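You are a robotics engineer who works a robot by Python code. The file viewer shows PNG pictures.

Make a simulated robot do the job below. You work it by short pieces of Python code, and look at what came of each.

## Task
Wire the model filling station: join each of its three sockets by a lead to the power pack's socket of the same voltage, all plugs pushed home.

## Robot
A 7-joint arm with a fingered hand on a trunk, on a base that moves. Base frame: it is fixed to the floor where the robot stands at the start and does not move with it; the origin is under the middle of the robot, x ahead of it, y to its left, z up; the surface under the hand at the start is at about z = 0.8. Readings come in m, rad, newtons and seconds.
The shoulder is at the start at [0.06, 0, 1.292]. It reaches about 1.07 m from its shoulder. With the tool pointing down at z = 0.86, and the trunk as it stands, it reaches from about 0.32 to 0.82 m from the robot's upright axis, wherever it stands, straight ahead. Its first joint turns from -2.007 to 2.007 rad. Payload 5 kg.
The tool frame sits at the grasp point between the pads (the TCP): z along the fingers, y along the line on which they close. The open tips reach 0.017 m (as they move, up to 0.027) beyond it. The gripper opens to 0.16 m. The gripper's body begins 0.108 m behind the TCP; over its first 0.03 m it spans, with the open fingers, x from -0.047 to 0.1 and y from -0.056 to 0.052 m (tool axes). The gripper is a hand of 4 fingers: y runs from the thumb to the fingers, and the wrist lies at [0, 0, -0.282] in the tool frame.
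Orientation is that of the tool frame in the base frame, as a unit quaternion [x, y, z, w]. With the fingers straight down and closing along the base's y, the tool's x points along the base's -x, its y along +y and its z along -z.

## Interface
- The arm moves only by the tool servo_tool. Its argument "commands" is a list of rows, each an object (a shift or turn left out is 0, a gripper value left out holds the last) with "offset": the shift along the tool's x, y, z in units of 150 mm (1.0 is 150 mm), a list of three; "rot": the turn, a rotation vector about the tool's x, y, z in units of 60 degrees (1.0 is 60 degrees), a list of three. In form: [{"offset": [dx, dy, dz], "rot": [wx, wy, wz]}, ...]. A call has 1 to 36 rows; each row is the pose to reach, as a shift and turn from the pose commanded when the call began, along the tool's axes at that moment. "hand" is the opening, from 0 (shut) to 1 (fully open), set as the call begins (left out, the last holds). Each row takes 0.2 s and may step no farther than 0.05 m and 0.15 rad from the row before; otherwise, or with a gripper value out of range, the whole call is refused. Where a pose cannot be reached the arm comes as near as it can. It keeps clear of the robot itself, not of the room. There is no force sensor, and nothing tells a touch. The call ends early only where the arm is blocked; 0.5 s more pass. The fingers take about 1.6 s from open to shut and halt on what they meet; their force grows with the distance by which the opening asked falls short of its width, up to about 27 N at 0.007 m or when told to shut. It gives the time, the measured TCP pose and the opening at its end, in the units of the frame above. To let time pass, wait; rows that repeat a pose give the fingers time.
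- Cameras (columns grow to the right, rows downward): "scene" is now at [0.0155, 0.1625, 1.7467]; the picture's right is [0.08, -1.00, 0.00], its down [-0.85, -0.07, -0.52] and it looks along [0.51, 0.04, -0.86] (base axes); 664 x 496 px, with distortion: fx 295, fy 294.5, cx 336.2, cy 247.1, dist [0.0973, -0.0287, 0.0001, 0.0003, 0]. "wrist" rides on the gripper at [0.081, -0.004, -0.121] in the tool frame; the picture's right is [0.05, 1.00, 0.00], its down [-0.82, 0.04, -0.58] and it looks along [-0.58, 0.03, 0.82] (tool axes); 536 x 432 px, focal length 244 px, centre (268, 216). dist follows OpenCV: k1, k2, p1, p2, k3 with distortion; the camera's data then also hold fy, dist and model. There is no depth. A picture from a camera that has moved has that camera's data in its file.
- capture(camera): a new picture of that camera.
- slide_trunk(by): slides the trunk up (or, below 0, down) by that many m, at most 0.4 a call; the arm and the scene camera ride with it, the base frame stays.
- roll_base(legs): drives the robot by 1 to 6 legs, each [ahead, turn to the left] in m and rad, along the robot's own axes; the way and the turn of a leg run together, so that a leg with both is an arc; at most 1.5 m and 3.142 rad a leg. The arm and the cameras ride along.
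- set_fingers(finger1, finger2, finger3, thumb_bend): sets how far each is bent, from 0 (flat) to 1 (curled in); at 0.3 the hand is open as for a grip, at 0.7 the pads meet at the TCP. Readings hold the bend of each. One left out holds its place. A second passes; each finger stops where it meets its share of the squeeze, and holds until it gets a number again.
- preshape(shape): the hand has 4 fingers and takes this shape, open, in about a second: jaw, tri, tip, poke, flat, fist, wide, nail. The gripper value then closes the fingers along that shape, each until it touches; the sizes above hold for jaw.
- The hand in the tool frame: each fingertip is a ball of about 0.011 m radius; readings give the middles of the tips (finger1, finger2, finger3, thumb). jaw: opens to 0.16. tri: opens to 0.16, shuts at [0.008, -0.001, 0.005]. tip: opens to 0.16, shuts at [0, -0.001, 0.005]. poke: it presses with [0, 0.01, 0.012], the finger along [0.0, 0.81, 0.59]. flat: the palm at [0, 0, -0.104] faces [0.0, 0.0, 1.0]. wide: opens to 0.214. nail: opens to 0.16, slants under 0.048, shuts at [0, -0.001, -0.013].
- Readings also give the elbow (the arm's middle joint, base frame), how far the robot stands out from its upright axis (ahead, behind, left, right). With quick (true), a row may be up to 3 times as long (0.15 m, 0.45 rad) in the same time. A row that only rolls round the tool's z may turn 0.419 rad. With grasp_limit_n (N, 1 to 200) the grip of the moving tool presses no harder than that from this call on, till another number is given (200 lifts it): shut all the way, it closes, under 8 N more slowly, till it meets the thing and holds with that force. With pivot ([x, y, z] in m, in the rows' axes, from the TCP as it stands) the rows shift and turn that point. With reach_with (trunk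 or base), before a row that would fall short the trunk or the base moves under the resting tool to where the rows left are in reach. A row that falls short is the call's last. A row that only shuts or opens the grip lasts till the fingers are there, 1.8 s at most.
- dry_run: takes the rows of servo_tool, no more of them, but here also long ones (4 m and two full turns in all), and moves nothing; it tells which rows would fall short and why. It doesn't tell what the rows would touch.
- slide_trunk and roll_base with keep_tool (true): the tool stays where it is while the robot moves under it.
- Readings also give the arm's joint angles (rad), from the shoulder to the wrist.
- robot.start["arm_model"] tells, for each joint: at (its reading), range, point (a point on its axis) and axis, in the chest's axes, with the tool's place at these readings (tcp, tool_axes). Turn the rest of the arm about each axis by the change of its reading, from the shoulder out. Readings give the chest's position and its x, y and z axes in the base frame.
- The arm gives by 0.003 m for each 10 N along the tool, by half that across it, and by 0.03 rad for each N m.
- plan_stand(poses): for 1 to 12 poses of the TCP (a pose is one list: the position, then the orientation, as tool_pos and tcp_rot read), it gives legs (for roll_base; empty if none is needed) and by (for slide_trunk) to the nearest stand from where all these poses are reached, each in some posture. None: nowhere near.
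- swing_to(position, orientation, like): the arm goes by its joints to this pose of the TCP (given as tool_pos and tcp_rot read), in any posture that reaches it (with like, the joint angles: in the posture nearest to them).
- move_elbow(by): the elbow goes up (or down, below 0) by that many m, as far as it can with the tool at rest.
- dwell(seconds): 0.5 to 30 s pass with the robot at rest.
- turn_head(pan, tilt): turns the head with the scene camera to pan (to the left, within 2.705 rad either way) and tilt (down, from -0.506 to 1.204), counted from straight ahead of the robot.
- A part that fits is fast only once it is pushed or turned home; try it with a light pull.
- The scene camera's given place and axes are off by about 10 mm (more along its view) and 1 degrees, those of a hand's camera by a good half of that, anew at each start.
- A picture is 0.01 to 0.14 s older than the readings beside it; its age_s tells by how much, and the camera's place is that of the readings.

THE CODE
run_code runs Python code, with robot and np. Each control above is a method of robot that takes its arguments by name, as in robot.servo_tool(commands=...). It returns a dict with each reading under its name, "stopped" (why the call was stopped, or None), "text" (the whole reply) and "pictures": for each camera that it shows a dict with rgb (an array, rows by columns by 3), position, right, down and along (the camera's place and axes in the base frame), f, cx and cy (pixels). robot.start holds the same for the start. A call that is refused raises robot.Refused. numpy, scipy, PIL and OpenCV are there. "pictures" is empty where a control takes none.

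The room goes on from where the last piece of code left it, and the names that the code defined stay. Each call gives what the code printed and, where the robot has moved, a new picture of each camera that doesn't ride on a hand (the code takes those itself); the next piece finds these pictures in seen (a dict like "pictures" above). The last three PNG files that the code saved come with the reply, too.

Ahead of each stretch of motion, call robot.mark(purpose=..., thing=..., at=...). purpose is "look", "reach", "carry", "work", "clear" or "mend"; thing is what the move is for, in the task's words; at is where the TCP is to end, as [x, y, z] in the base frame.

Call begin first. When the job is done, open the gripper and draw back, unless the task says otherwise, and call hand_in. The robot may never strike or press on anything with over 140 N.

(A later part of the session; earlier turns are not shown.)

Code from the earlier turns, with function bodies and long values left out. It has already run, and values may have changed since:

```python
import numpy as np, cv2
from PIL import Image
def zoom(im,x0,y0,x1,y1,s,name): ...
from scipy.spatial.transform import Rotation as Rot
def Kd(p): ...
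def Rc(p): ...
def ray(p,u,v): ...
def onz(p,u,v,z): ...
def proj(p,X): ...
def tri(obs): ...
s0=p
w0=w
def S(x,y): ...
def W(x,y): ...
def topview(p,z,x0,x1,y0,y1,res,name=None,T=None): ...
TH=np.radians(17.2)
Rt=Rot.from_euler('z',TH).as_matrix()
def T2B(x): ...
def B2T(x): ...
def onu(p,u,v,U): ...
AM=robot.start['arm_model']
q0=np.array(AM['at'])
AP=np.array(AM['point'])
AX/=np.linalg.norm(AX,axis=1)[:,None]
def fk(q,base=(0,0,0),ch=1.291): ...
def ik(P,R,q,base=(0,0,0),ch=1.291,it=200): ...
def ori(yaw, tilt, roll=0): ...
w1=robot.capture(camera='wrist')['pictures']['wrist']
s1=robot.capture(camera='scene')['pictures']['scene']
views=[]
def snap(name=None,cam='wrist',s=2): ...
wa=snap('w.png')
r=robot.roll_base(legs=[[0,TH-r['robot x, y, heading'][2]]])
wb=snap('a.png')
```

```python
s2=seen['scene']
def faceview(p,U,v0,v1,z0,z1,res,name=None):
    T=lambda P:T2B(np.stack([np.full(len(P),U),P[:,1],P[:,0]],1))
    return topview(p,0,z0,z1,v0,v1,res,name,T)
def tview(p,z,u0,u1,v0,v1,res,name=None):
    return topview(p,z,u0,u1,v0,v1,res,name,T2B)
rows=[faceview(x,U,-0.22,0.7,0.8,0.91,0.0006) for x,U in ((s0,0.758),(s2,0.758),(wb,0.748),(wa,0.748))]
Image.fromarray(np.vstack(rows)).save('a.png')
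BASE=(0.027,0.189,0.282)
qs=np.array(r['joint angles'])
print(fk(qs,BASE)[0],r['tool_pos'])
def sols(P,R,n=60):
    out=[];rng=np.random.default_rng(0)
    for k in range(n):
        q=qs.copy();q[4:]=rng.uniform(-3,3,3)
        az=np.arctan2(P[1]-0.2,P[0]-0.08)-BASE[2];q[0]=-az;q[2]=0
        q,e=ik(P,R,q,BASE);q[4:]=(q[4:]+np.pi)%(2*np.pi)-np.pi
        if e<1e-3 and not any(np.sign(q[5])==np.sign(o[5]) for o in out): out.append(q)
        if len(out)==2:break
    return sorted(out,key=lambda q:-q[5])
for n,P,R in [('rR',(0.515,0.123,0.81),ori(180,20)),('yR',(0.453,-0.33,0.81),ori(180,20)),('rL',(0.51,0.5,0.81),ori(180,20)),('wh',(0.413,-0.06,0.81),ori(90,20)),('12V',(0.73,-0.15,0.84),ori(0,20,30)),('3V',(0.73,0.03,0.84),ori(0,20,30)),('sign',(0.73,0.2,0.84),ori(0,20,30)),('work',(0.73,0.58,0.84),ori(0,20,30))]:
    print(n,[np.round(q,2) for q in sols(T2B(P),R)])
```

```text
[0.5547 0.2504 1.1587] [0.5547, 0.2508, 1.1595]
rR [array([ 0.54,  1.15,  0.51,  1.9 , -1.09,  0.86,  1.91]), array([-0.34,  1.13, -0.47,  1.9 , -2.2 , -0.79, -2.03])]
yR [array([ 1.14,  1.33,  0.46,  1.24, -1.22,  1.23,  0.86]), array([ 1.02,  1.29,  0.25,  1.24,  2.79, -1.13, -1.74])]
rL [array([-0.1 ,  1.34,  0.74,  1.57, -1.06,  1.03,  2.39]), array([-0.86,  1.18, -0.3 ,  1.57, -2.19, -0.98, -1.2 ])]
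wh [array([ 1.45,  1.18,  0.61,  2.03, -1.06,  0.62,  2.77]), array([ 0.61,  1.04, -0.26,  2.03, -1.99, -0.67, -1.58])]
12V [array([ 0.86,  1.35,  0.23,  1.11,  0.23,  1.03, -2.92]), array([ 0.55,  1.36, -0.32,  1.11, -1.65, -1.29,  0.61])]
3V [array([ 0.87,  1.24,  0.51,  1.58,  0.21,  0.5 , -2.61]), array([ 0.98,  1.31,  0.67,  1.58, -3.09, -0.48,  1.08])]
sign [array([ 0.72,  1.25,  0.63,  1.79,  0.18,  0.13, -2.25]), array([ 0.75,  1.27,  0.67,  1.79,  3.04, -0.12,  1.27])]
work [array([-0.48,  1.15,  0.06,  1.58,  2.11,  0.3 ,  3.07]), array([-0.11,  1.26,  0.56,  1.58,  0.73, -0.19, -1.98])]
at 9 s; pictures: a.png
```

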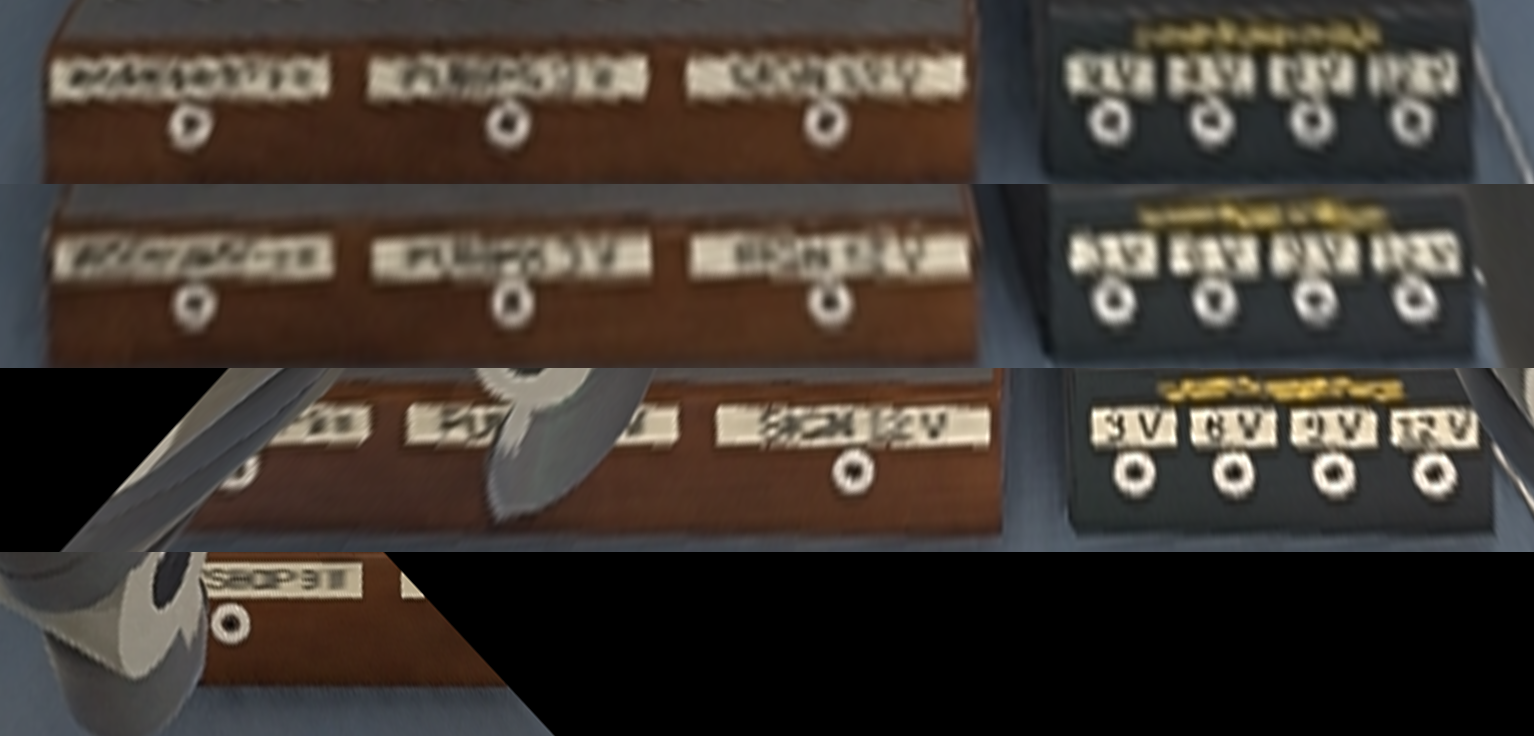

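```python
def sols(P,R,ch,n=80):
    out=[];rng=np.random.default_rng(0)
    for k in range(n):
        q=qs.copy();q[1]=1.0;q[4:]=rng.uniform(-3,3,3)
        Wp=P-0.282*R[:,2]
        q[0]=-(np.arctan2(Wp[1]-0.205,Wp[0]-0.085)-BASE[2]);q[2]=0
        for it in range(200):
            p,r_,ax,pt=fk(q,BASE,ch)
            e=np.r_[P-p,0.3*Rot.from_matrix(R@r_.T).as_rotvec(),-0.3*q[2]]
            if np.linalg.norm(e)<1e-5:break
            J=np.r_[np.cross(ax,p-pt).T,0.3*ax.T,[[0,0,0.3,0,0,0,0]]]
            dq=J.T@np.linalg.solve(J@J.T+1e-5*np.eye(7),e);q+=dq*min(1,0.2/np.abs(dq).max())
        q[4:]=(q[4:]+np.pi)%(2*np.pi)-np.pi
        if np.linalg.norm(e)<1e-3 and not any(np.sign(q[5])==np.sign(o[5]) for o in out): out.append(q)
        if len(out)==2:break
    return sorted(out,key=lambda q:-q[5])
for ch in (1.29,1.1,0.98):
  print(ch)
  for n,P,R in [('rR',(0.515,0.123,0.81),ori(180,28)),('yR',(0.453,-0.33,0.81),ori(180,28)),('rL',(0.51,0.5,0.81),ori(180,28)),('yL',(0.44,0.41,0.81),ori(180,28)),('wh',(0.413,-0.06,0.81),ori(90,28)),('12V',(0.73,-0.15,0.84),ori(0,28,27)),('3V',(0.73,0.03,0.84),ori(0,28,27)),('sign',(0.73,0.2,0.84),ori(0,28,20)),('pump',(0.73,0.39,0.84),ori(0,28,20)),('work',(0.73,0.58,0.84),ori(0,28,0))]:
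    print(' ',n,*[np.round(q,2) for q in sols(T2B(P),R,ch)])
tview(s2,0.805,0.35,0.8,-0.2,0.8,0.0008,'a.png');tview(wb,0.805,0.35,0.8,-0.4,0.6,0.0008,'b.png')
```

```text
1.29
  rR [ 0.08  1.11 -0.    1.76 -0.3   0.89  1.3 ] [ 0.08  1.11  0.    1.76 -2.97 -0.89 -1.38]
  yR [ 0.83  1.35 -0.    1.09 -0.76  1.26  0.64] [ 0.83  1.35  0.    1.09  3.08 -1.26 -1.8 ]
  rL [-0.6   1.22  0.    1.42  0.03  1.1   1.6 ] [-0.6   1.22 -0.    1.42 -2.52 -1.1  -0.94]
  yL [-0.52  1.1  -0.    1.81  0.15  0.82  1.53] [-0.52  1.1  -0.    1.81 -2.57 -0.82 -1.18]
  wh [ 0.91  1.07 -0.    1.93  0.33  0.71  1.54] [ 0.91  1.07 -0.    1.93 -2.45 -0.71 -1.24]
  12V [0.74 1.27 0.   1.29 0.77 0.94 3.01] [ 0.74  1.27  0.    1.29 -1.87 -0.94  0.36]
  3V [0.49 1.12 0.   1.72 1.33 0.72 2.73] [ 0.49  1.12  0.    1.72 -1.44 -0.72 -0.05]
  sign [ 0.11  1.03 -0.    1.93  2.09  0.54  2.34] [ 0.1   1.03 -0.    1.93 -0.77 -0.54 -0.53]
  pump [-0.3   1.05  0.    1.89  2.6   0.46  2.27] [-0.3   1.05  0.    1.89 -0.31 -0.46 -0.64]
  work [-0.75  1.18 -0.    1.41 -1.19  0.42  0.05] [-0.75  1.18 -0.    1.41  2.16 -0.42 -2.88]
1.1
  rR [ 0.08  0.68 -0.    1.93 -0.38  1.2   1.18] [ 0.08  0.68  0.    1.93 -2.86 -1.2  -1.3 ]
  yR [ 0.83  0.98  0.    1.29 -0.8   1.46  0.5 ] [ 0.83  0.98 -0.    1.29 -3.1  -1.46 -1.8 ]
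  rL [-0.6   0.83 -0.    1.6  -0.09  1.35  1.59] [-0.6   0.83  0.    1.6  -2.47 -1.35 -0.79]
  yL [-0.52  0.65 -0.    1.98 -0.03  1.13  1.56] [-0.52  0.65  0.    1.98 -2.55 -1.13 -0.97]
  wh [ 0.91  0.6  -0.    2.1   0.1   1.03  1.63] [ 0.91  0.6   0.    2.1  -2.49 -1.03 -0.96]
  12V [ 0.74  0.89 -0.    1.47  0.59  1.08 -3.11] [ 0.74  0.89 -0.    1.47 -1.97 -1.08  0.62]
  3V [ 0.49  0.69 -0.    1.88  0.97  0.79  3.12] [ 0.49  0.69  0.    1.88 -1.76 -0.79  0.39]
  sign [0.1  0.57 0.   2.09 1.45 0.42 3.1 ] [ 0.1   0.57  0.    2.09 -1.47 -0.42  0.17]
  pump [-0.3   0.6   0.    2.04  1.91  0.2   3.12] [-0.3   0.6   0.    2.04 -1.13 -0.2   0.07]
  work [-0.75  0.81 -0.    1.55 -0.85  0.59 -0.42] [-0.75  0.81  0.    1.55  2.6  -0.59  3.02]
0.98
  rR [ 0.08  0.45 -0.    1.91 -0.48  1.5   1.06] [ 0.08  0.45  0.    1.91 -2.75 -1.5  -1.2 ]
  yR [ 0.83  0.81 -0.    1.27 -0.88  1.69  0.34] [ 0.83  0.81 -0.    1.27 -2.99 -1.69 -1.78]
  rL [-0.6   0.64 -0.    1.58 -0.21  1.6   1.56] [-0.6   0.64  0.    1.58 -2.4  -1.6  -0.63]
  yL [-0.52  0.42 -0.    1.97 -0.16  1.42  1.53] [-0.52  0.42  0.    1.97 -2.49 -1.42 -0.8 ]
  wh [ 0.91  0.34 -0.    2.09 -0.06  1.34  1.64] [ 0.91  0.34  0.    2.09 -2.45 -1.34 -0.75]
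  12V [ 0.74  0.71 -0.    1.46  0.44  1.24 -2.98] [ 0.74  0.71 -0.    1.46 -2.01 -1.24  0.85]
  3V [ 0.49  0.47  0.    1.86  0.7   0.93 -2.89] [ 0.49  0.47 -0.    1.86 -1.95 -0.93  0.74]
  sign [ 0.1   0.33  0.    2.06  0.82  0.53 -2.55] [ 0.11  0.33  0.    2.06 -2.05 -0.53  0.86]
  pump [-0.3   0.36  0.    2.01  0.61  0.29 -1.89] [-0.3   0.36 -0.    2.01 -2.38 -0.29  1.39]
  work [-0.75  0.63  0.    1.51 -0.72  0.8  -0.7 ] [-0.75  0.63 -0.    1.51  2.83 -0.8   2.86]
at 9 s; pictures: a.png, b.png
```

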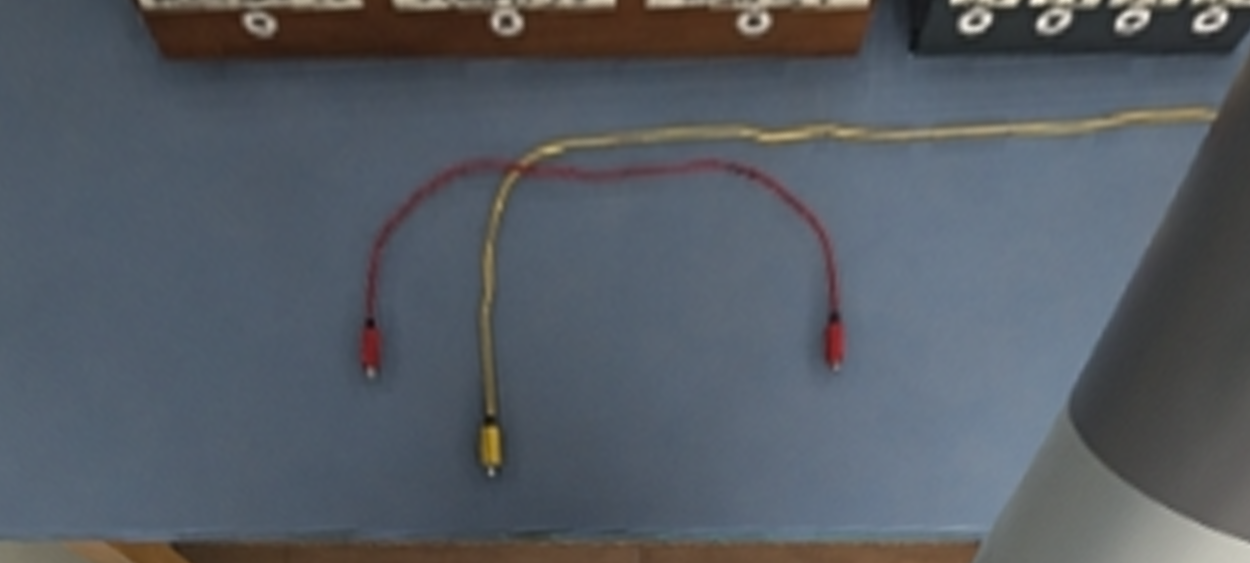

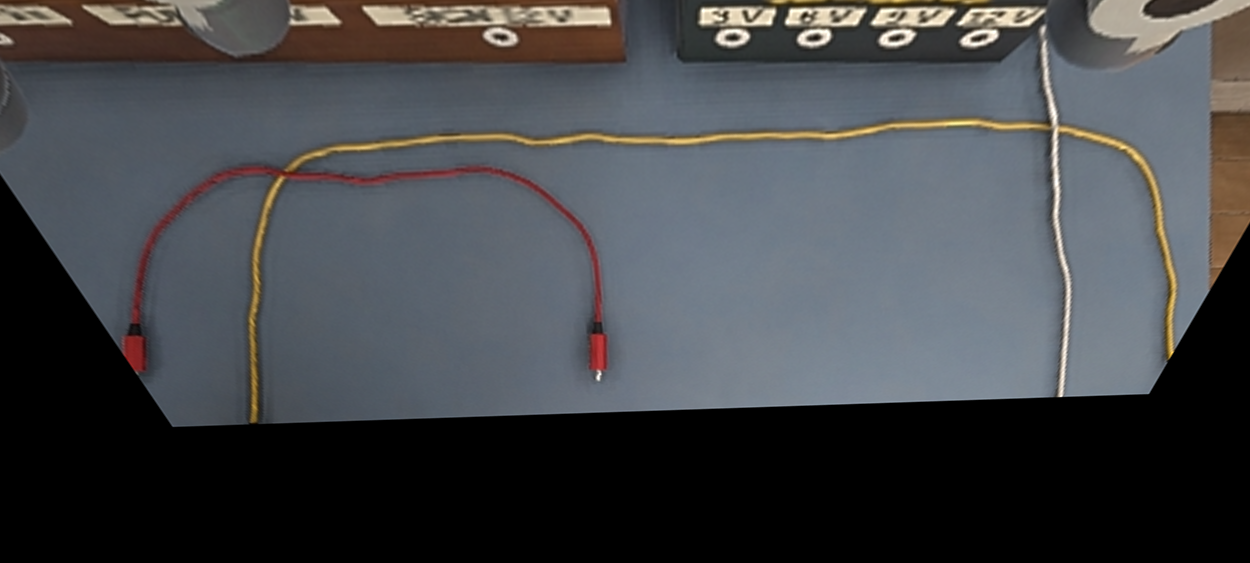

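```python
from scipy.spatial.transform import Slerp
def Rq(q): return Rot.from_quat(q).as_matrix()
CMD=[np.array(r['tool_pos']),Rq(r['tcp_rot'])]
last=r
def path(way,vmax=0.04,wmax=0.13,start=None,ease=True):
    P0,R0=start or CMD
    Ps=[P0]+[np.array(w[0],float) for w in way];Rs=Rot.from_matrix([R0]+[w[1] for w in way])
    d=[max(np.linalg.norm(Ps[i+1]-Ps[i])/vmax,(Rs[i+1]*Rs[i].inv()).magnitude()/wmax,1e-6) for i in range(len(way))]
    s=np.r_[0,np.cumsum(d)];n=max(1,int(np.ceil(s[-1]-1e-6)))
    if ease and n>=3:
        w=np.ones(n+1);w[0]=0.55;w[-1]=0.45;t=np.cumsum(w)/w.sum()*s[-1]
    else: t=np.arange(1,n+1)/n*s[-1]
    t=np.minimum(t,s[-1]);sl=Slerp(s,Rs)
    return [(np.array([np.interp(x,s,[p[k] for p in Ps]) for k in range(3)]),sl([x])[0].as_matrix()) for x in t]
def torows(poses):
    P0,R0=CMD
    return [{'offset':(R0.T@(P-P0)/0.15).tolist(),'rot':(Rot.from_matrix(R0.T@R).as_rotvec()/np.radians(60)).tolist()} for P,R in poses]
def show(r):
    R=Rq(r['tcp_rot']);P=np.array(r['tool_pos'])
    print('stopped',r['stopped'],'| T',B2T(P),'| err mm',np.round(B2T(P-CMD[0])*1000,1),'rot',np.round(B2T(Rot.from_matrix(R@CMD[1].T).as_rotvec()),3),'| w',r['gripper_width'],'\n q',r['joint angles'],'ch',r['chest position'][2],'tips',r['fingertips'],r['bend'])
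def run(poses,**kw):
    global last
    rows=torows(poses)
    r=robot.servo_tool(commands=rows,**kw)
    CMD[0],CMD[1]=poses[-1];last=r;show(r)
    if r['stopped']: print(r['text'])
    return r
def go(way,vmax=0.04,wmax=0.13,**kw): return run(path(way,vmax,wmax),**kw)
def dry(poses): print(robot.dry_run(commands=torows(poses))['text'])
robot.mark(purpose='reach',thing='right plug of the red lead',at=T2B([0.517,0.123,0.81]).tolist())
r=go([(T2B([0.52,0.17,0.98]),ori(-5,20))],hand=0.026/0.16)
wc=snap('w.png')
faceview(wc,0.748,-0.22,0.7,0.8,0.91,0.0006,'a.png')
print(r['text'])
```

```text
stopped None | T [0.5271 0.164  0.993 ] | err mm [ 7.1 -6.  13. ] rot [0.002 0.028 0.002] | w 0.0536 
 q [0.012, 0.375, 0.026, 2.562, 0.323, -0.14, -1.749] ch 1.2911 tips [[0.0301, 0.1244, -0.0149], [-0.0006, 0.0293, -0.0115], [-0.03, 0.1252, -0.0149], [-0.0005, -0.0501, 0.0023]] [0.02, 0.65, 0.02, 0.51]
clock: 11.2
tool_pos: [0.455, 0.3125, 0.993]
tcp_rot: [-0.106, 0.981, 0.017, 0.159]
gripper_width: 0.0536
shape: nail
bend: [0.02, 0.65, 0.02, 0.51]
fingertips: [[0.0301, 0.1244, -0.0149], [-0.0006, 0.0293, -0.0115], [-0.03, 0.1252, -0.0149], [-0.0005, -0.0501, 0.0023]]
joint angles: [0.012, 0.375, 0.026, 2.562, 0.323, -0.14, -1.749]
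elbow: [0.257, 0.2571, 1.6356]
out of reach, approached as far as the arm can: row 7 (row 7: joint 4 at its end (1 is at the shoulder); short by 0.017 m and 0.035 rad)
joints allow a turn about the tool's z of: [5.76, -4.014]
trunk travel left (down, up): [-0.901, 0.089]
robot x, y, heading: [0.0277, 0.1882, 0.28]
stands out: [0.493, 0.302, 0.345, 0.345]
chest position: [0.0267, 0.1889, 1.2911]
chest axes: [[0.9602, 0.2793, -0.0001], [-0.2793, 0.9602, -0.0001], [0.0, 0.0001, 1.0]]
head pan, tilt: [0.077, 1.028]
at 12 s; pictures: scene, w.png, a.png
```

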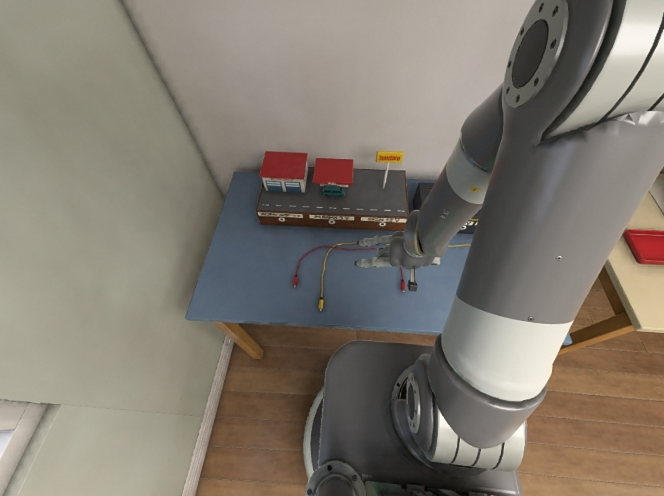

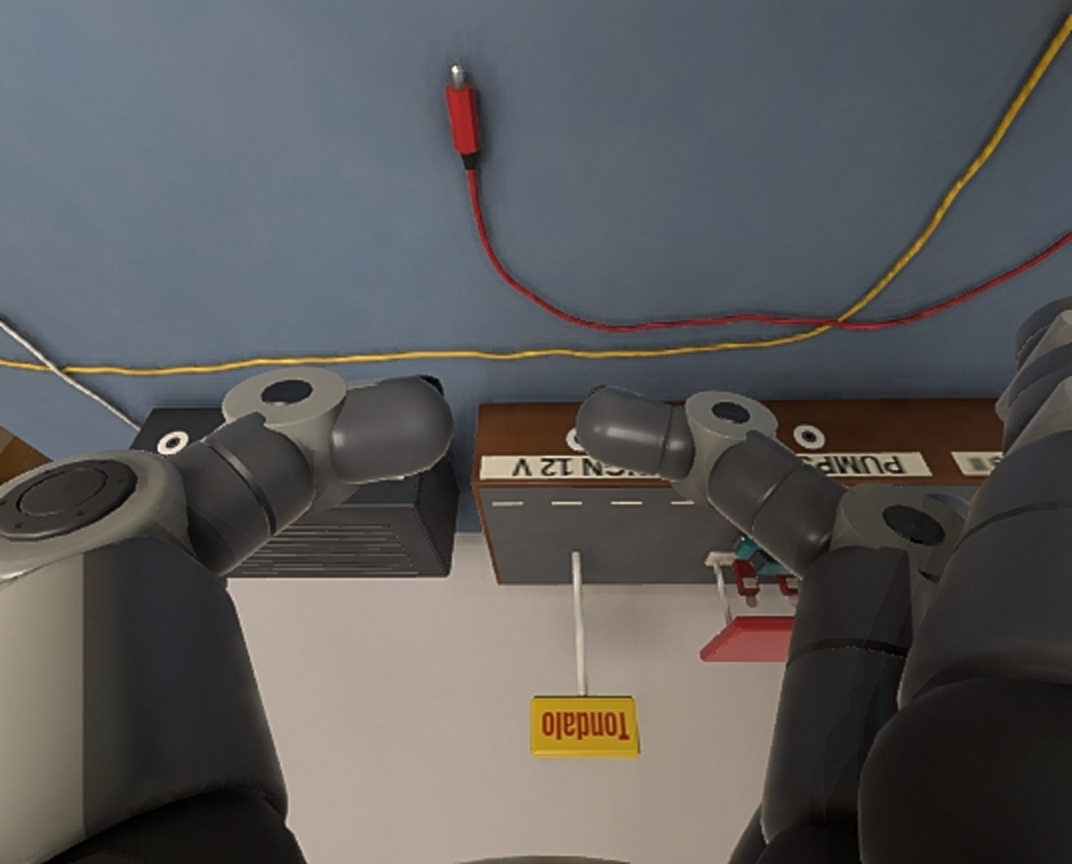

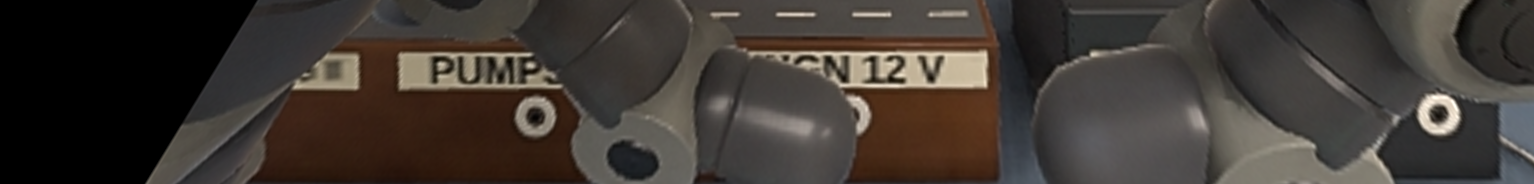

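```python
r=robot.capture(camera='wrist');print(r['text'])
wd=snap('w.png')
faceview(wd,0.748,-0.22,0.7,0.8,0.91,0.0006,'a.png')
zoom(wd['rgb'],205,25,260,95,14,'b.png')
```

```text
taken
at 12 s; pictures: w.png, a.png, b.png
```

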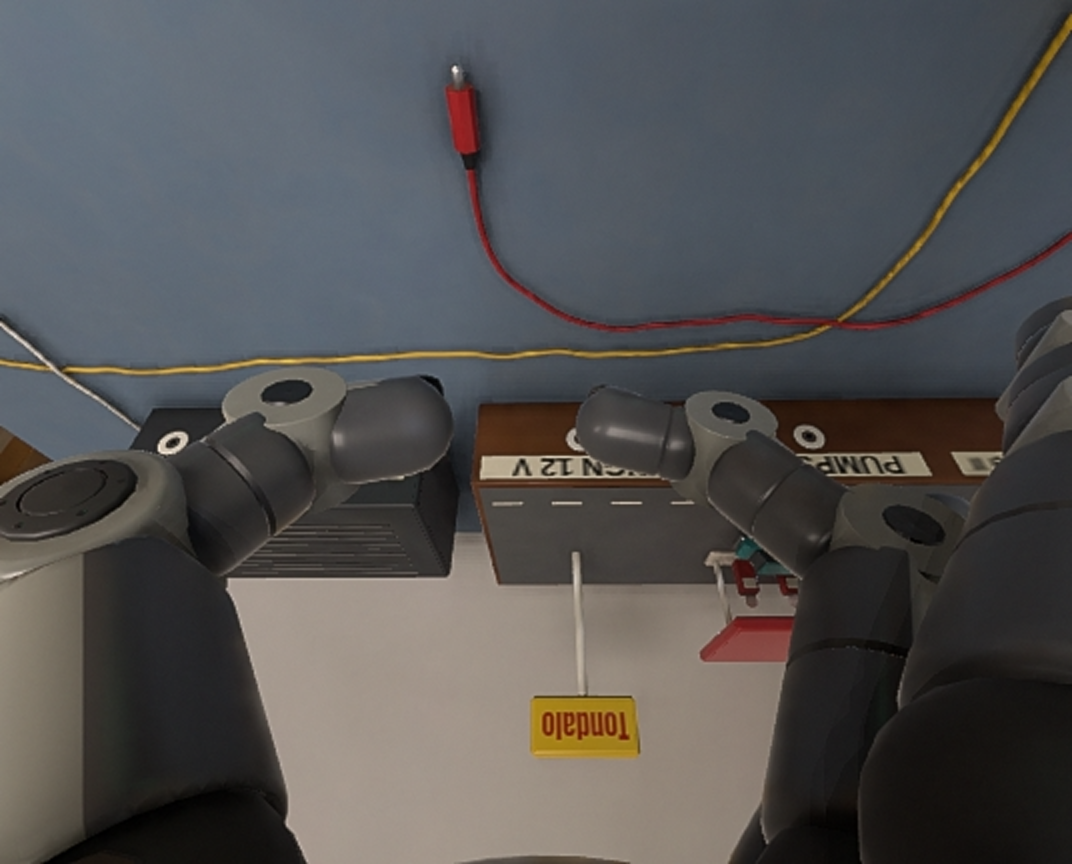

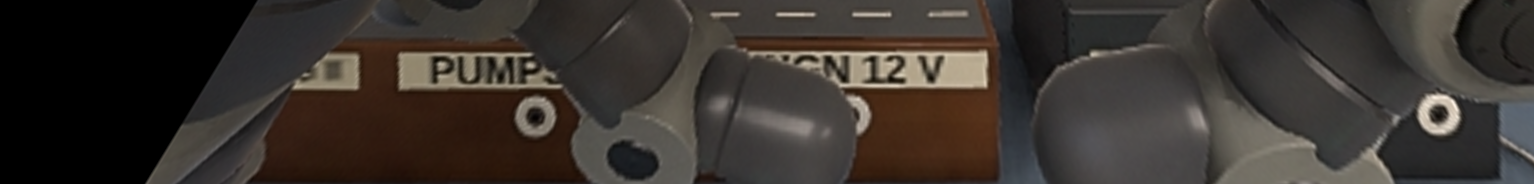

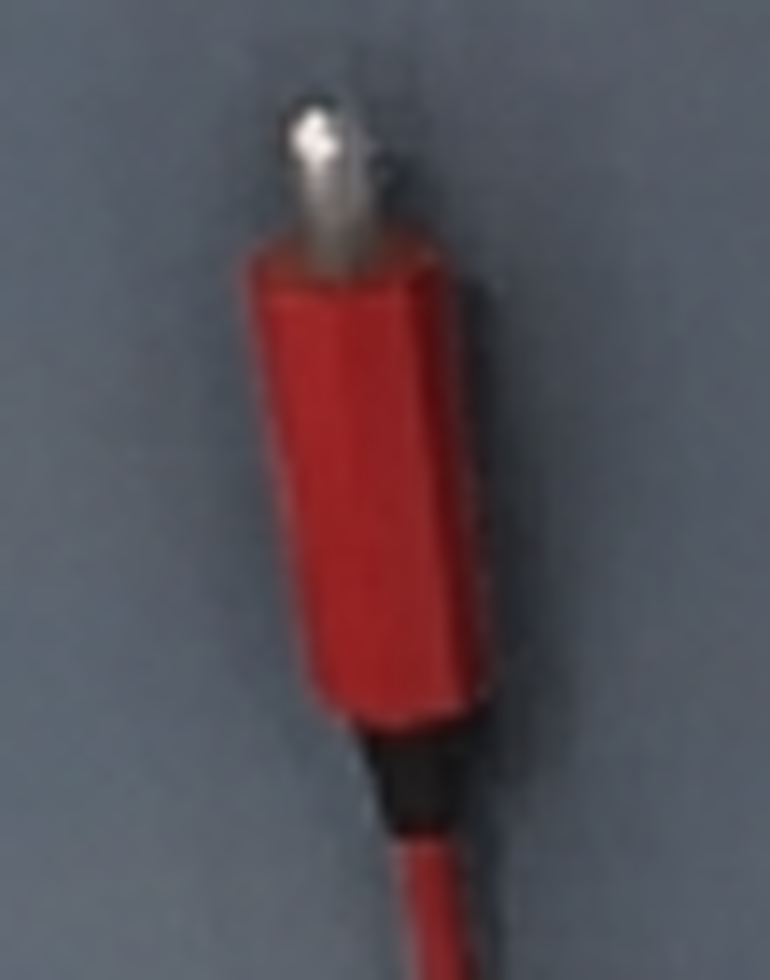

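```python
print(r.keys())
r=robot.preshape(shape='tip');show(r)
CMD[0],CMD[1]=np.array(r['tool_pos']),Rq(r['tcp_rot']);last=r
we=snap('w.png')
faceview(we,0.748,-0.22,0.7,0.8,0.91,0.0006,'a.png')
def jpath(qa,qb,n=9):
    for t in np.linspace(0,1,n):
        p,R,ax,pt=fk(np.array(qa)*(1-t)+np.array(qb)*t,BASE,last['chest position'][2])
        px=B2T(-R[:,0]);print(np.round(B2T(p),3),'z',np.round(B2T(R[:,2]),2),'yaw',round(np.degrees(np.arctan2(px[1],px[0]))),'spare',np.round(B2T(p+R@[0,0.125,-0.015]),3))
P=T2B([0.545,0.123,0.885]);R=ori(180,28)
ss=sols(P,R,1.291);print(ss)
jpath(r['joint angles'],ss[0])
```

```text
dict_keys(['stopped', 'text', 'taken', 'pictures'])
stopped None | T [0.5273 0.1639 0.993 ] | err mm [ 7.3 -6.1 13. ] rot [0.004 0.027 0.003] | w 0.158 
 q [0.016, 0.375, 0.03, 2.56, 0.321, -0.138, -1.749] ch 1.2911 tips [[0.0301, 0.1244, -0.0149], [0.0, 0.0843, 0.0077], [-0.03, 0.1252, -0.0149], [0.0001, -0.0877, 0.0054]] [0.02, 0.33, 0.02, 0.32]
[array([ 0.0718,  0.9713, -0.    ,  1.7512, -0.3391,  1.0607,  1.2391]), array([ 0.072 ,  0.9713,  0.    ,  1.7513, -2.9101, -1.0607, -1.3321])]
[0.528 0.163 0.993] z [ 0.32 -0.03 -0.95] yaw -5 spare [0.534 0.288 1.007]
[0.537 0.169 0.974] z [ 0.22  0.01 -0.98] yaw -27 spare [0.588 0.281 1.002]
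[0.543 0.171 0.957] z [ 0.12  0.03 -0.99] yaw -48 spare [0.633 0.255 0.986]
[0.547 0.17  0.941] z [ 0.02  0.05 -1.  ] yaw -69 spare [0.664 0.214 0.961]
[0.549 0.166 0.927] z [-0.08  0.06 -1.  ] yaw -91 spare [0.675 0.164 0.932]
[0.55  0.159 0.914] z [-0.18  0.05 -0.98] yaw -112 spare [0.665 0.11  0.905]
[0.549 0.149 0.903] z [-0.28  0.04 -0.96] yaw -134 spare [0.638 0.061 0.888]
[0.547 0.137 0.893] z [-0.38  0.02 -0.93] yaw -155 spare [0.597 0.021 0.886]
[0.545 0.123 0.885] z [-0.47  0.   -0.88] yaw -180 spare [ 0.552 -0.002  0.898]
at 13 s; pictures: scene, w.png, a.png
```

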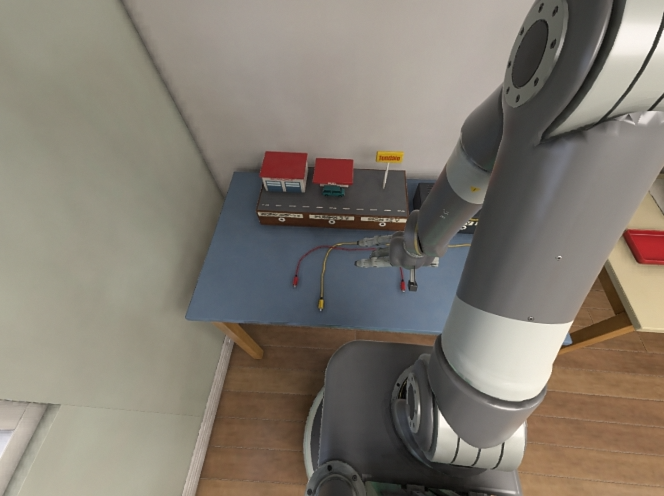

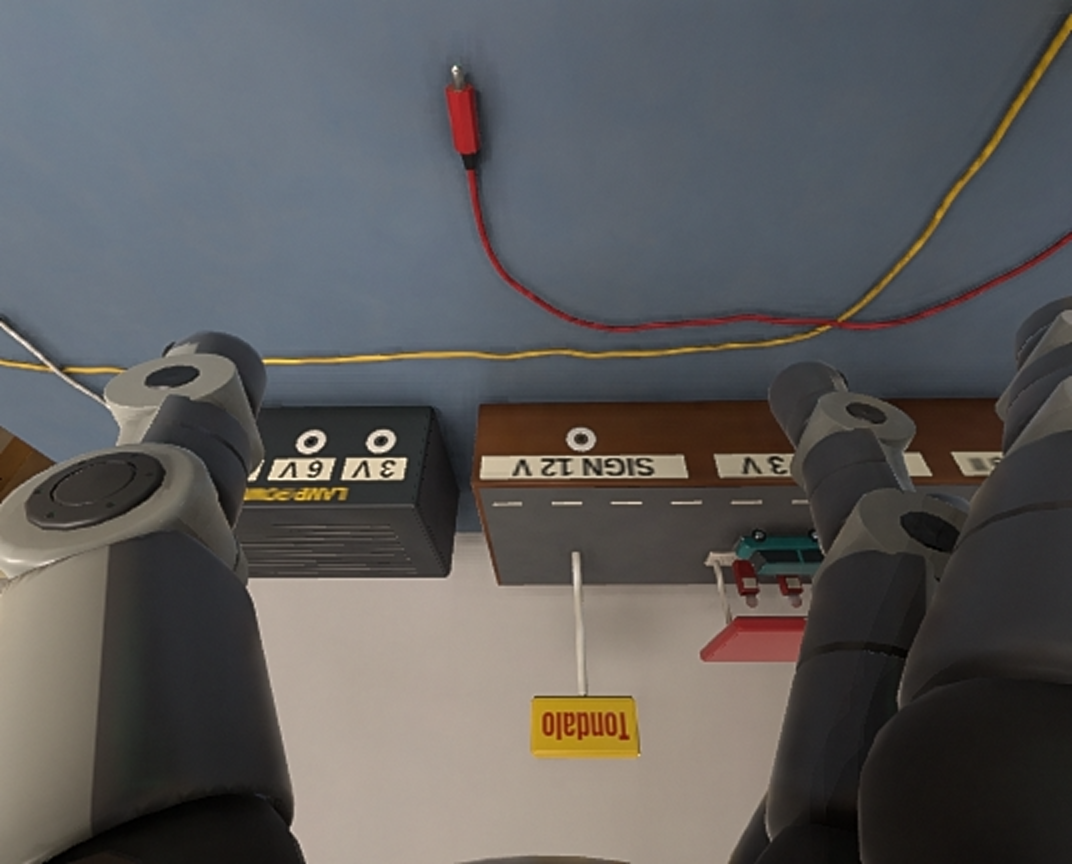

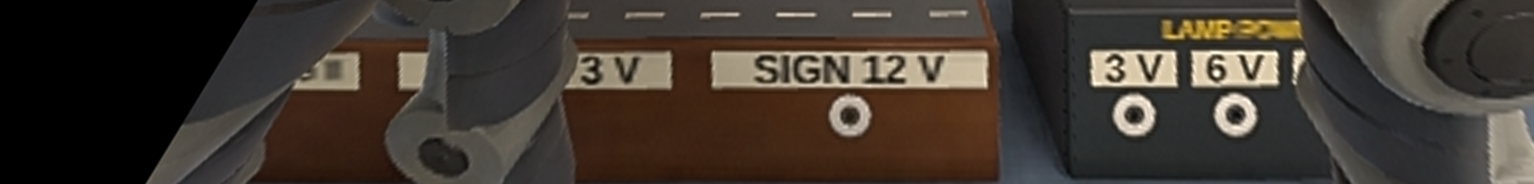

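```python
def snap(name=None,cam='wrist',s=2):
    r=robot.capture(camera=cam);p=r['pictures'][cam]
    p['P']=np.array(last['tool_pos']);p['R']=Rq(last['tcp_rot']);p['cam']=cam;p['tips']=np.array(last['fingertips']);p['q']=np.array(last['joint angles'])
    views.append(p)
    if name: zoom(p['rgb'],0,0,p['rgb'].shape[1],p['rgb'].shape[0],s,name)
    return p
def swing(P,R,like):
    global last
    r=robot.swing_to(position=list(map(float,P)),orientation=Rot.from_matrix(R).as_quat().tolist(),like=list(map(float,like)))
    CMD[0],CMD[1]=np.array(P),R;last=r;show(r)
    if r['stopped']:print(r['text'])
    return r
r=swing(P,R,ss[0])
wf=snap('w.png')
```

```text
stopped None | T [0.544  0.1244 0.8845] | err mm [-1.   1.4 -0.5] rot [ 0.006  0.001 -0.002] | w 0.1598 
 q [0.063, 0.974, -0.016, 1.749, -0.319, 1.061, 1.22] ch 1.2908 tips [[0.0301, 0.1244, -0.0149], [0.0006, 0.0908, 0.0076], [-0.03, 0.1252, -0.0149], [0.0002, -0.0925, 0.0044]] [0.02, 0.3, 0.02, 0.3]
at 18 s; pictures: scene, w.png
```

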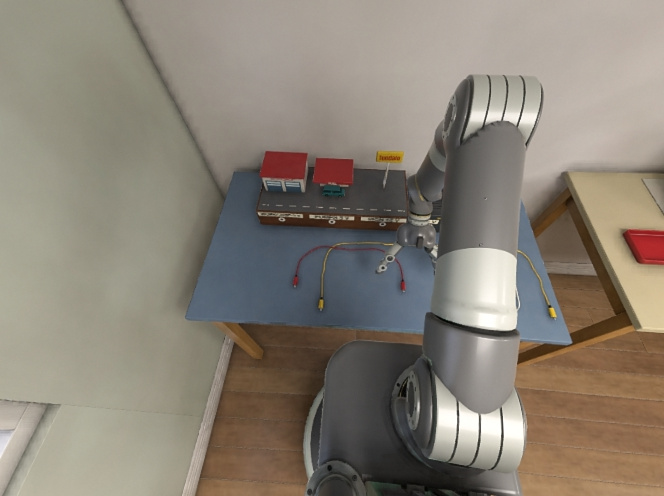

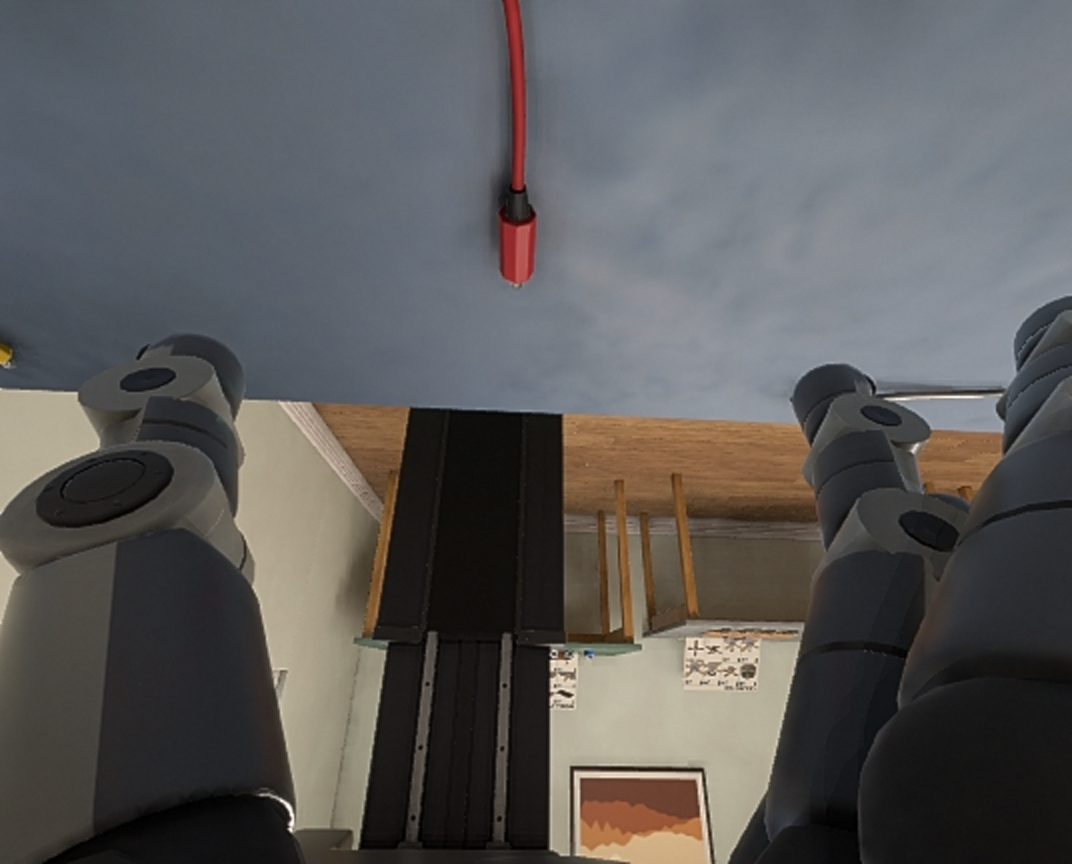

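```python
def zg(p,cx,cy,hw,hh,s,name,pts=None,lines=None,grid=True):
    x0,y0=int(cx-hw),int(cy-hh);x0=max(0,x0);y0=max(0,y0)
    c=cv2.resize(p['rgb'][y0:y0+2*hh,x0:x0+2*hw],None,fx=s,fy=s,interpolation=cv2.INTER_CUBIC).copy()
    f=lambda q:(int(round((q[0]-x0+.5)*s*16)),int(round((q[1]-y0+.5)*s*16)))
    if grid:
        for x in range((x0+9)//10*10,x0+2*hw,10):
            X=int((x-x0+.5)*s);cv2.line(c,(X,0),(X,8),(255,255,0),1);cv2.putText(c,str(x),(X-14,22),0,0.45,(255,255,0),1)
        for y in range((y0+9)//10*10,y0+2*hh,10):
            Y=int((y-y0+.5)*s);cv2.line(c,(0,Y),(8,Y),(255,255,0),1);cv2.putText(c,str(y),(10,Y+5),0,0.45,(255,255,0),1)
    for q in (pts if pts is not None else []): cv2.circle(c,f(q),3*16,(0,255,0),1,cv2.LINE_AA,4)
    for L in (lines or []):
        for a,b in zip(L[:-1],L[1:]): cv2.line(c,f(a),f(b),(0,255,255),1,cv2.LINE_AA,4)
    if name: Image.fromarray(c).save(name)
    return c
zg(wf,259,118,30,35,14,'a.png')
print(wf['R'].T@(wf['position']-wf['P']),wf['R'].T@Rc(wf))
print(proj(wf,wf['P']+wf['tips']@wf['R'].T))
# rough triangulation: pin tip and rear of the strain relief
print(tri([(we,227.7,32.5),(wf,259,143.5)]),tri([(we,235,84),(wf,258.5,94.5)]))
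for z in (0.8,0.807): print(B2T(onz(we,231.5,59.5,z)),B2T(onz(wf,258.6,123,z)),B2T(onz(wb,299,40.5,z)))
```

```text
[ 0.0808 -0.0034 -0.1206] [[ 0.052  -0.8146 -0.5778]
 [ 0.9987  0.0421  0.0304]
 [-0.0004 -0.5785  0.8157]]
[[523.8392 186.3419]
 [410.8597 208.2298]
 [462.4908 270.7208]
 [111.7395 198.5133]]
(array([0.4387, 0.2687, 0.7924]), [0.0059, 0.0059]) (array([0.4865, 0.284 , 0.7916]), [0.0064, 0.0064])
[0.5192 0.1223 0.8   ] [0.5311 0.133  0.8   ] [0.5188 0.1227 0.8   ]
[0.5165 0.1234 0.807 ] [0.5375 0.1328 0.807 ] [0.5189 0.122  0.807 ]
at 18 s; pictures: a.png
```

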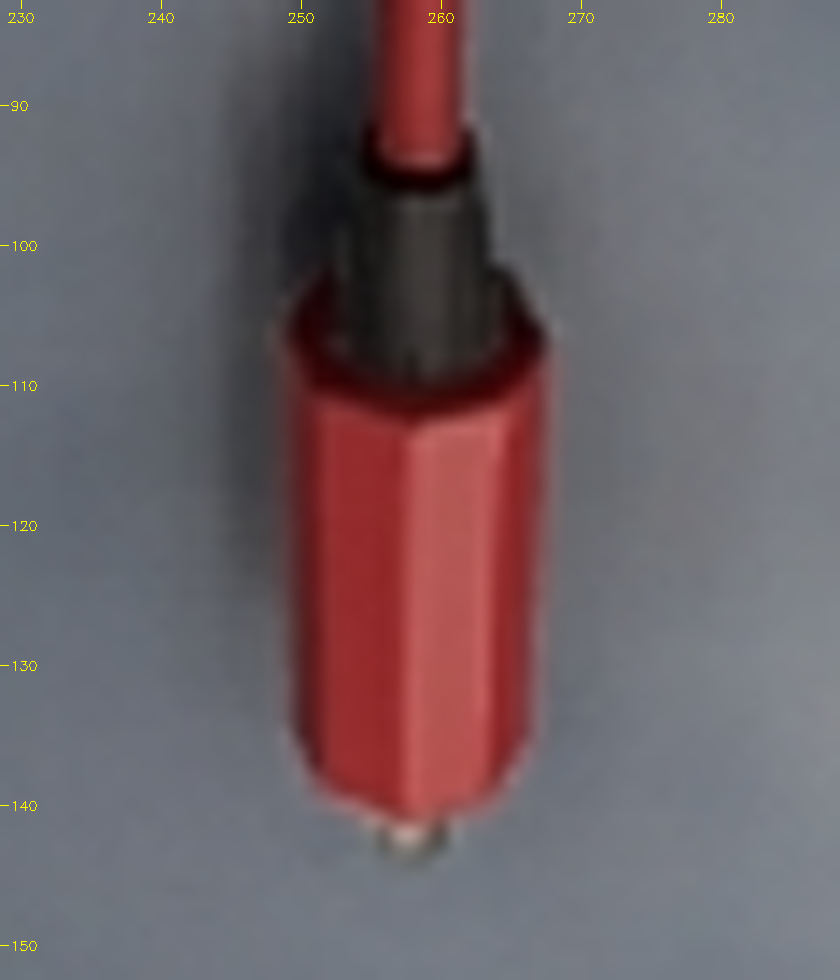

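```python
a=zg(wf,98,190,32,32,9,None);b=zg(wf,416,203,32,32,9,None)
c=zg(wd,207,207,32,32,9,None);d=zg(wd,308,212,32,32,9,None)
Image.fromarray(np.vstack([np.hstack([a,b]),np.hstack([c,d])])).save('a.png')
a=zg(we,173,222,32,20,12,None);b=zg(we,290,222,32,20,12,None)
Image.fromarray(np.vstack([a,b])).save('b.png')
zg(we,231,58,30,35,14,'c.png')
```

```text
at 18 s; pictures: a.png, b.png, c.png
```

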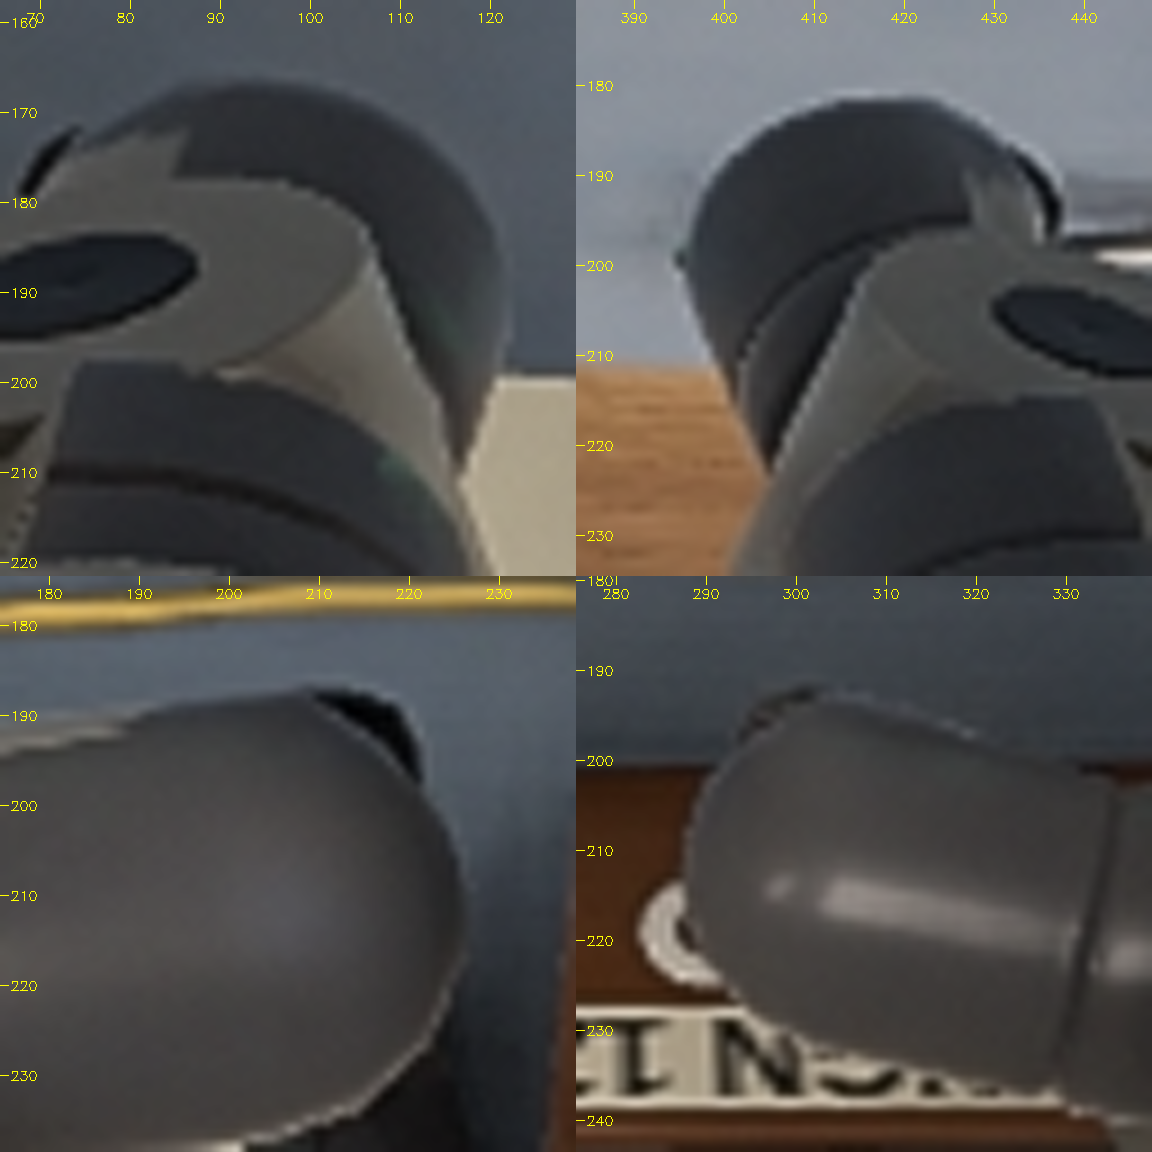

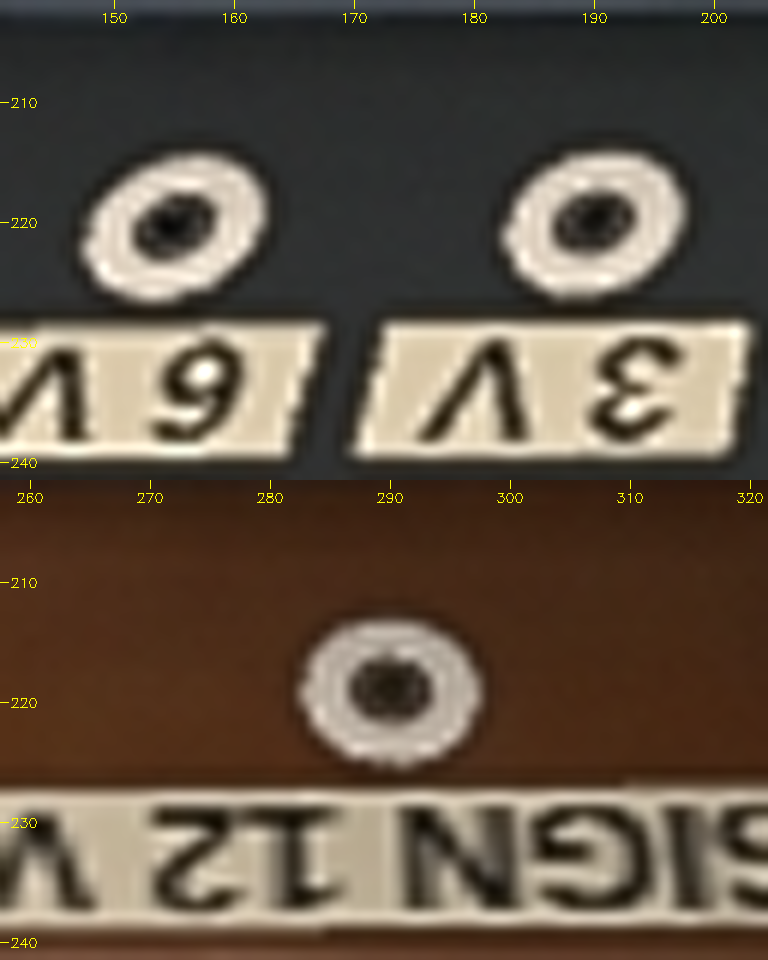

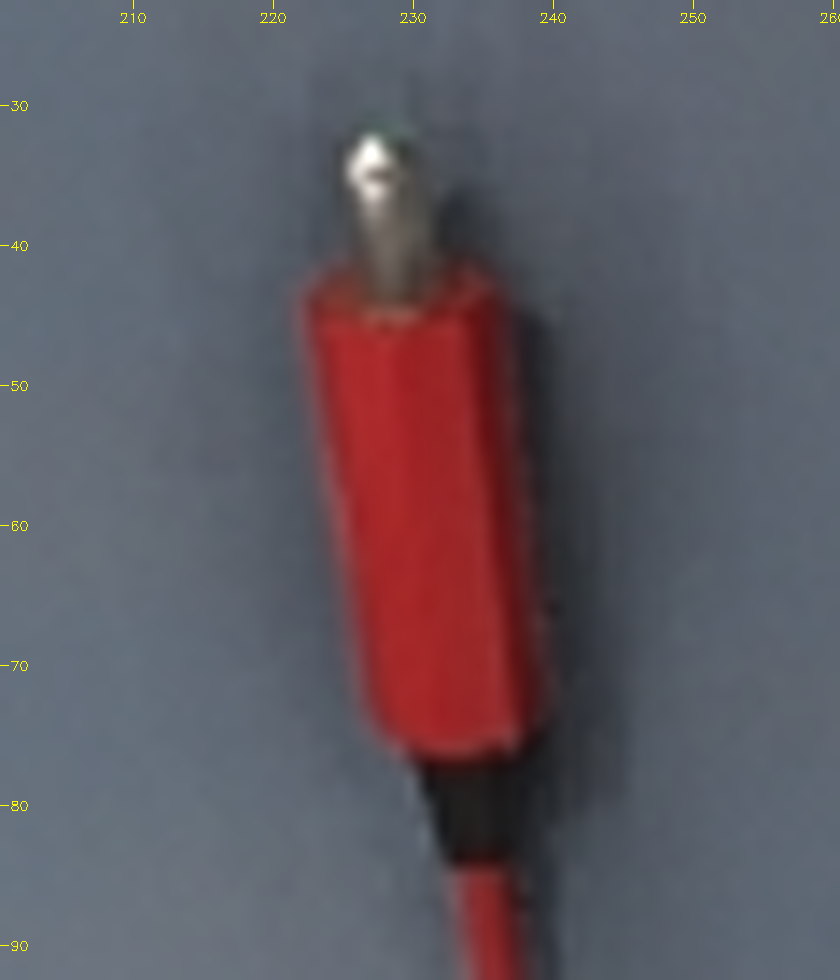

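```python
from scipy.optimize import least_squares
MT=np.array([0.0808,-0.0038,-0.1206]);MR=Rot.from_matrix(np.array([[0.0515,-0.8152,-0.5769],[0.9987,0.0420,0.0298],[0,-0.5777,0.8163]])).as_matrix()
for p in (w0,):
    R_=Rq([0.001,1,-0.001,-0.001]);print(R_.T@(p['position']-np.array([0.5232,-0.0864,1.1579])),R_.T@Rc(p))
for p in (we,wf): print(p['R'].T@(p['position']-p['P']),p['R'].T@Rc(p))
def toolpose(p):
    R=Rot.from_matrix(Rc(p)).as_matrix()@MR.T
    return p['position']-R@MT,R
def ringfit(p,u,v,rad=None):
    # centre of the white ring: ellipse through its outer edge
    g=p['rgb'].astype('f4')[:,:,2]
    from scipy.ndimage import map_coordinates
    c=np.array([u,v],float)
    for it in range(3):
        pts=[]
        rr=np.arange(0,rad,0.1)
        for a in np.linspace(0,2*np.pi,48,endpoint=False):
            d=np.array([np.cos(a),np.sin(a)])
            pr=map_coordinates(g,[c[1]+rr*d[1],c[0]+rr*d[0]],order=1)
            hi=np.percentile(pr,92);lo=pr.min();th=(hi+lo)/2
            up=np.where(pr>th)[0]
            if not len(up):continue
            k=up[0]
            while k<len(pr) and pr[k]>th:k+=1
            if k<len(pr): pts.append(c+rr[k]*d)
        pts=np.array(pts,'f4')
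        for j in range(3):
            e=cv2.fitEllipse(pts);A=np.radians(e[2]);M=np.array([[np.cos(A),np.sin(A)],[-np.sin(A),np.cos(A)]])
            n=np.linalg.norm((pts-e[0])@M.T/(np.array(e[1])/2),axis=1)-1
            keep=np.abs(n)<max(0.04,2*n.std());pts=pts[keep]
        c=np.array(e[0])
    return c,np.round(e[1],1)
V={'w0':w0,'wa':wa,'wb':wb,'wd':wd,'we':we,'wf':wf}
OBS=[]
for vn,n,u,v,rad in [('w0','12',332.7,221,8),('w0','9',360.5,216,8),('w0','6',389,210.5,8),('wa','W',70.3,163.5,10),('wb','12',144,179,9),('wb','9',175.5,180,8),('wb','6',206.3,181,8),('wb','3',237,182,8),('wb','S',322.5,184.7,8),('wd','12',86,221,11),('wd','P',404,218,11),('we','6',155,220.3,10),('we','3',190,220,10),('we','S',290,219,10)]:
    c,e=ringfit(V[vn],u,v,rad);print(vn,n,c,e);OBS.append((vn,n,c[0],c[1],0.3))
```

```text
[ 0.0807 -0.0047 -0.1204] [[ 0.0531 -0.8149 -0.5773]
 [ 0.9986  0.0422  0.0323]
 [-0.002  -0.5781  0.8159]]
Traceback (most recent call last):
  File "code15", line 6, in <module>
    for p in (we,wf): print(p['R'].T@(p['position']-p['P']),p['R'].T@Rc(p))
                            ~^^^^^
KeyError: 'R'
at 18 s; pictures: none, as the robot has not moved
```

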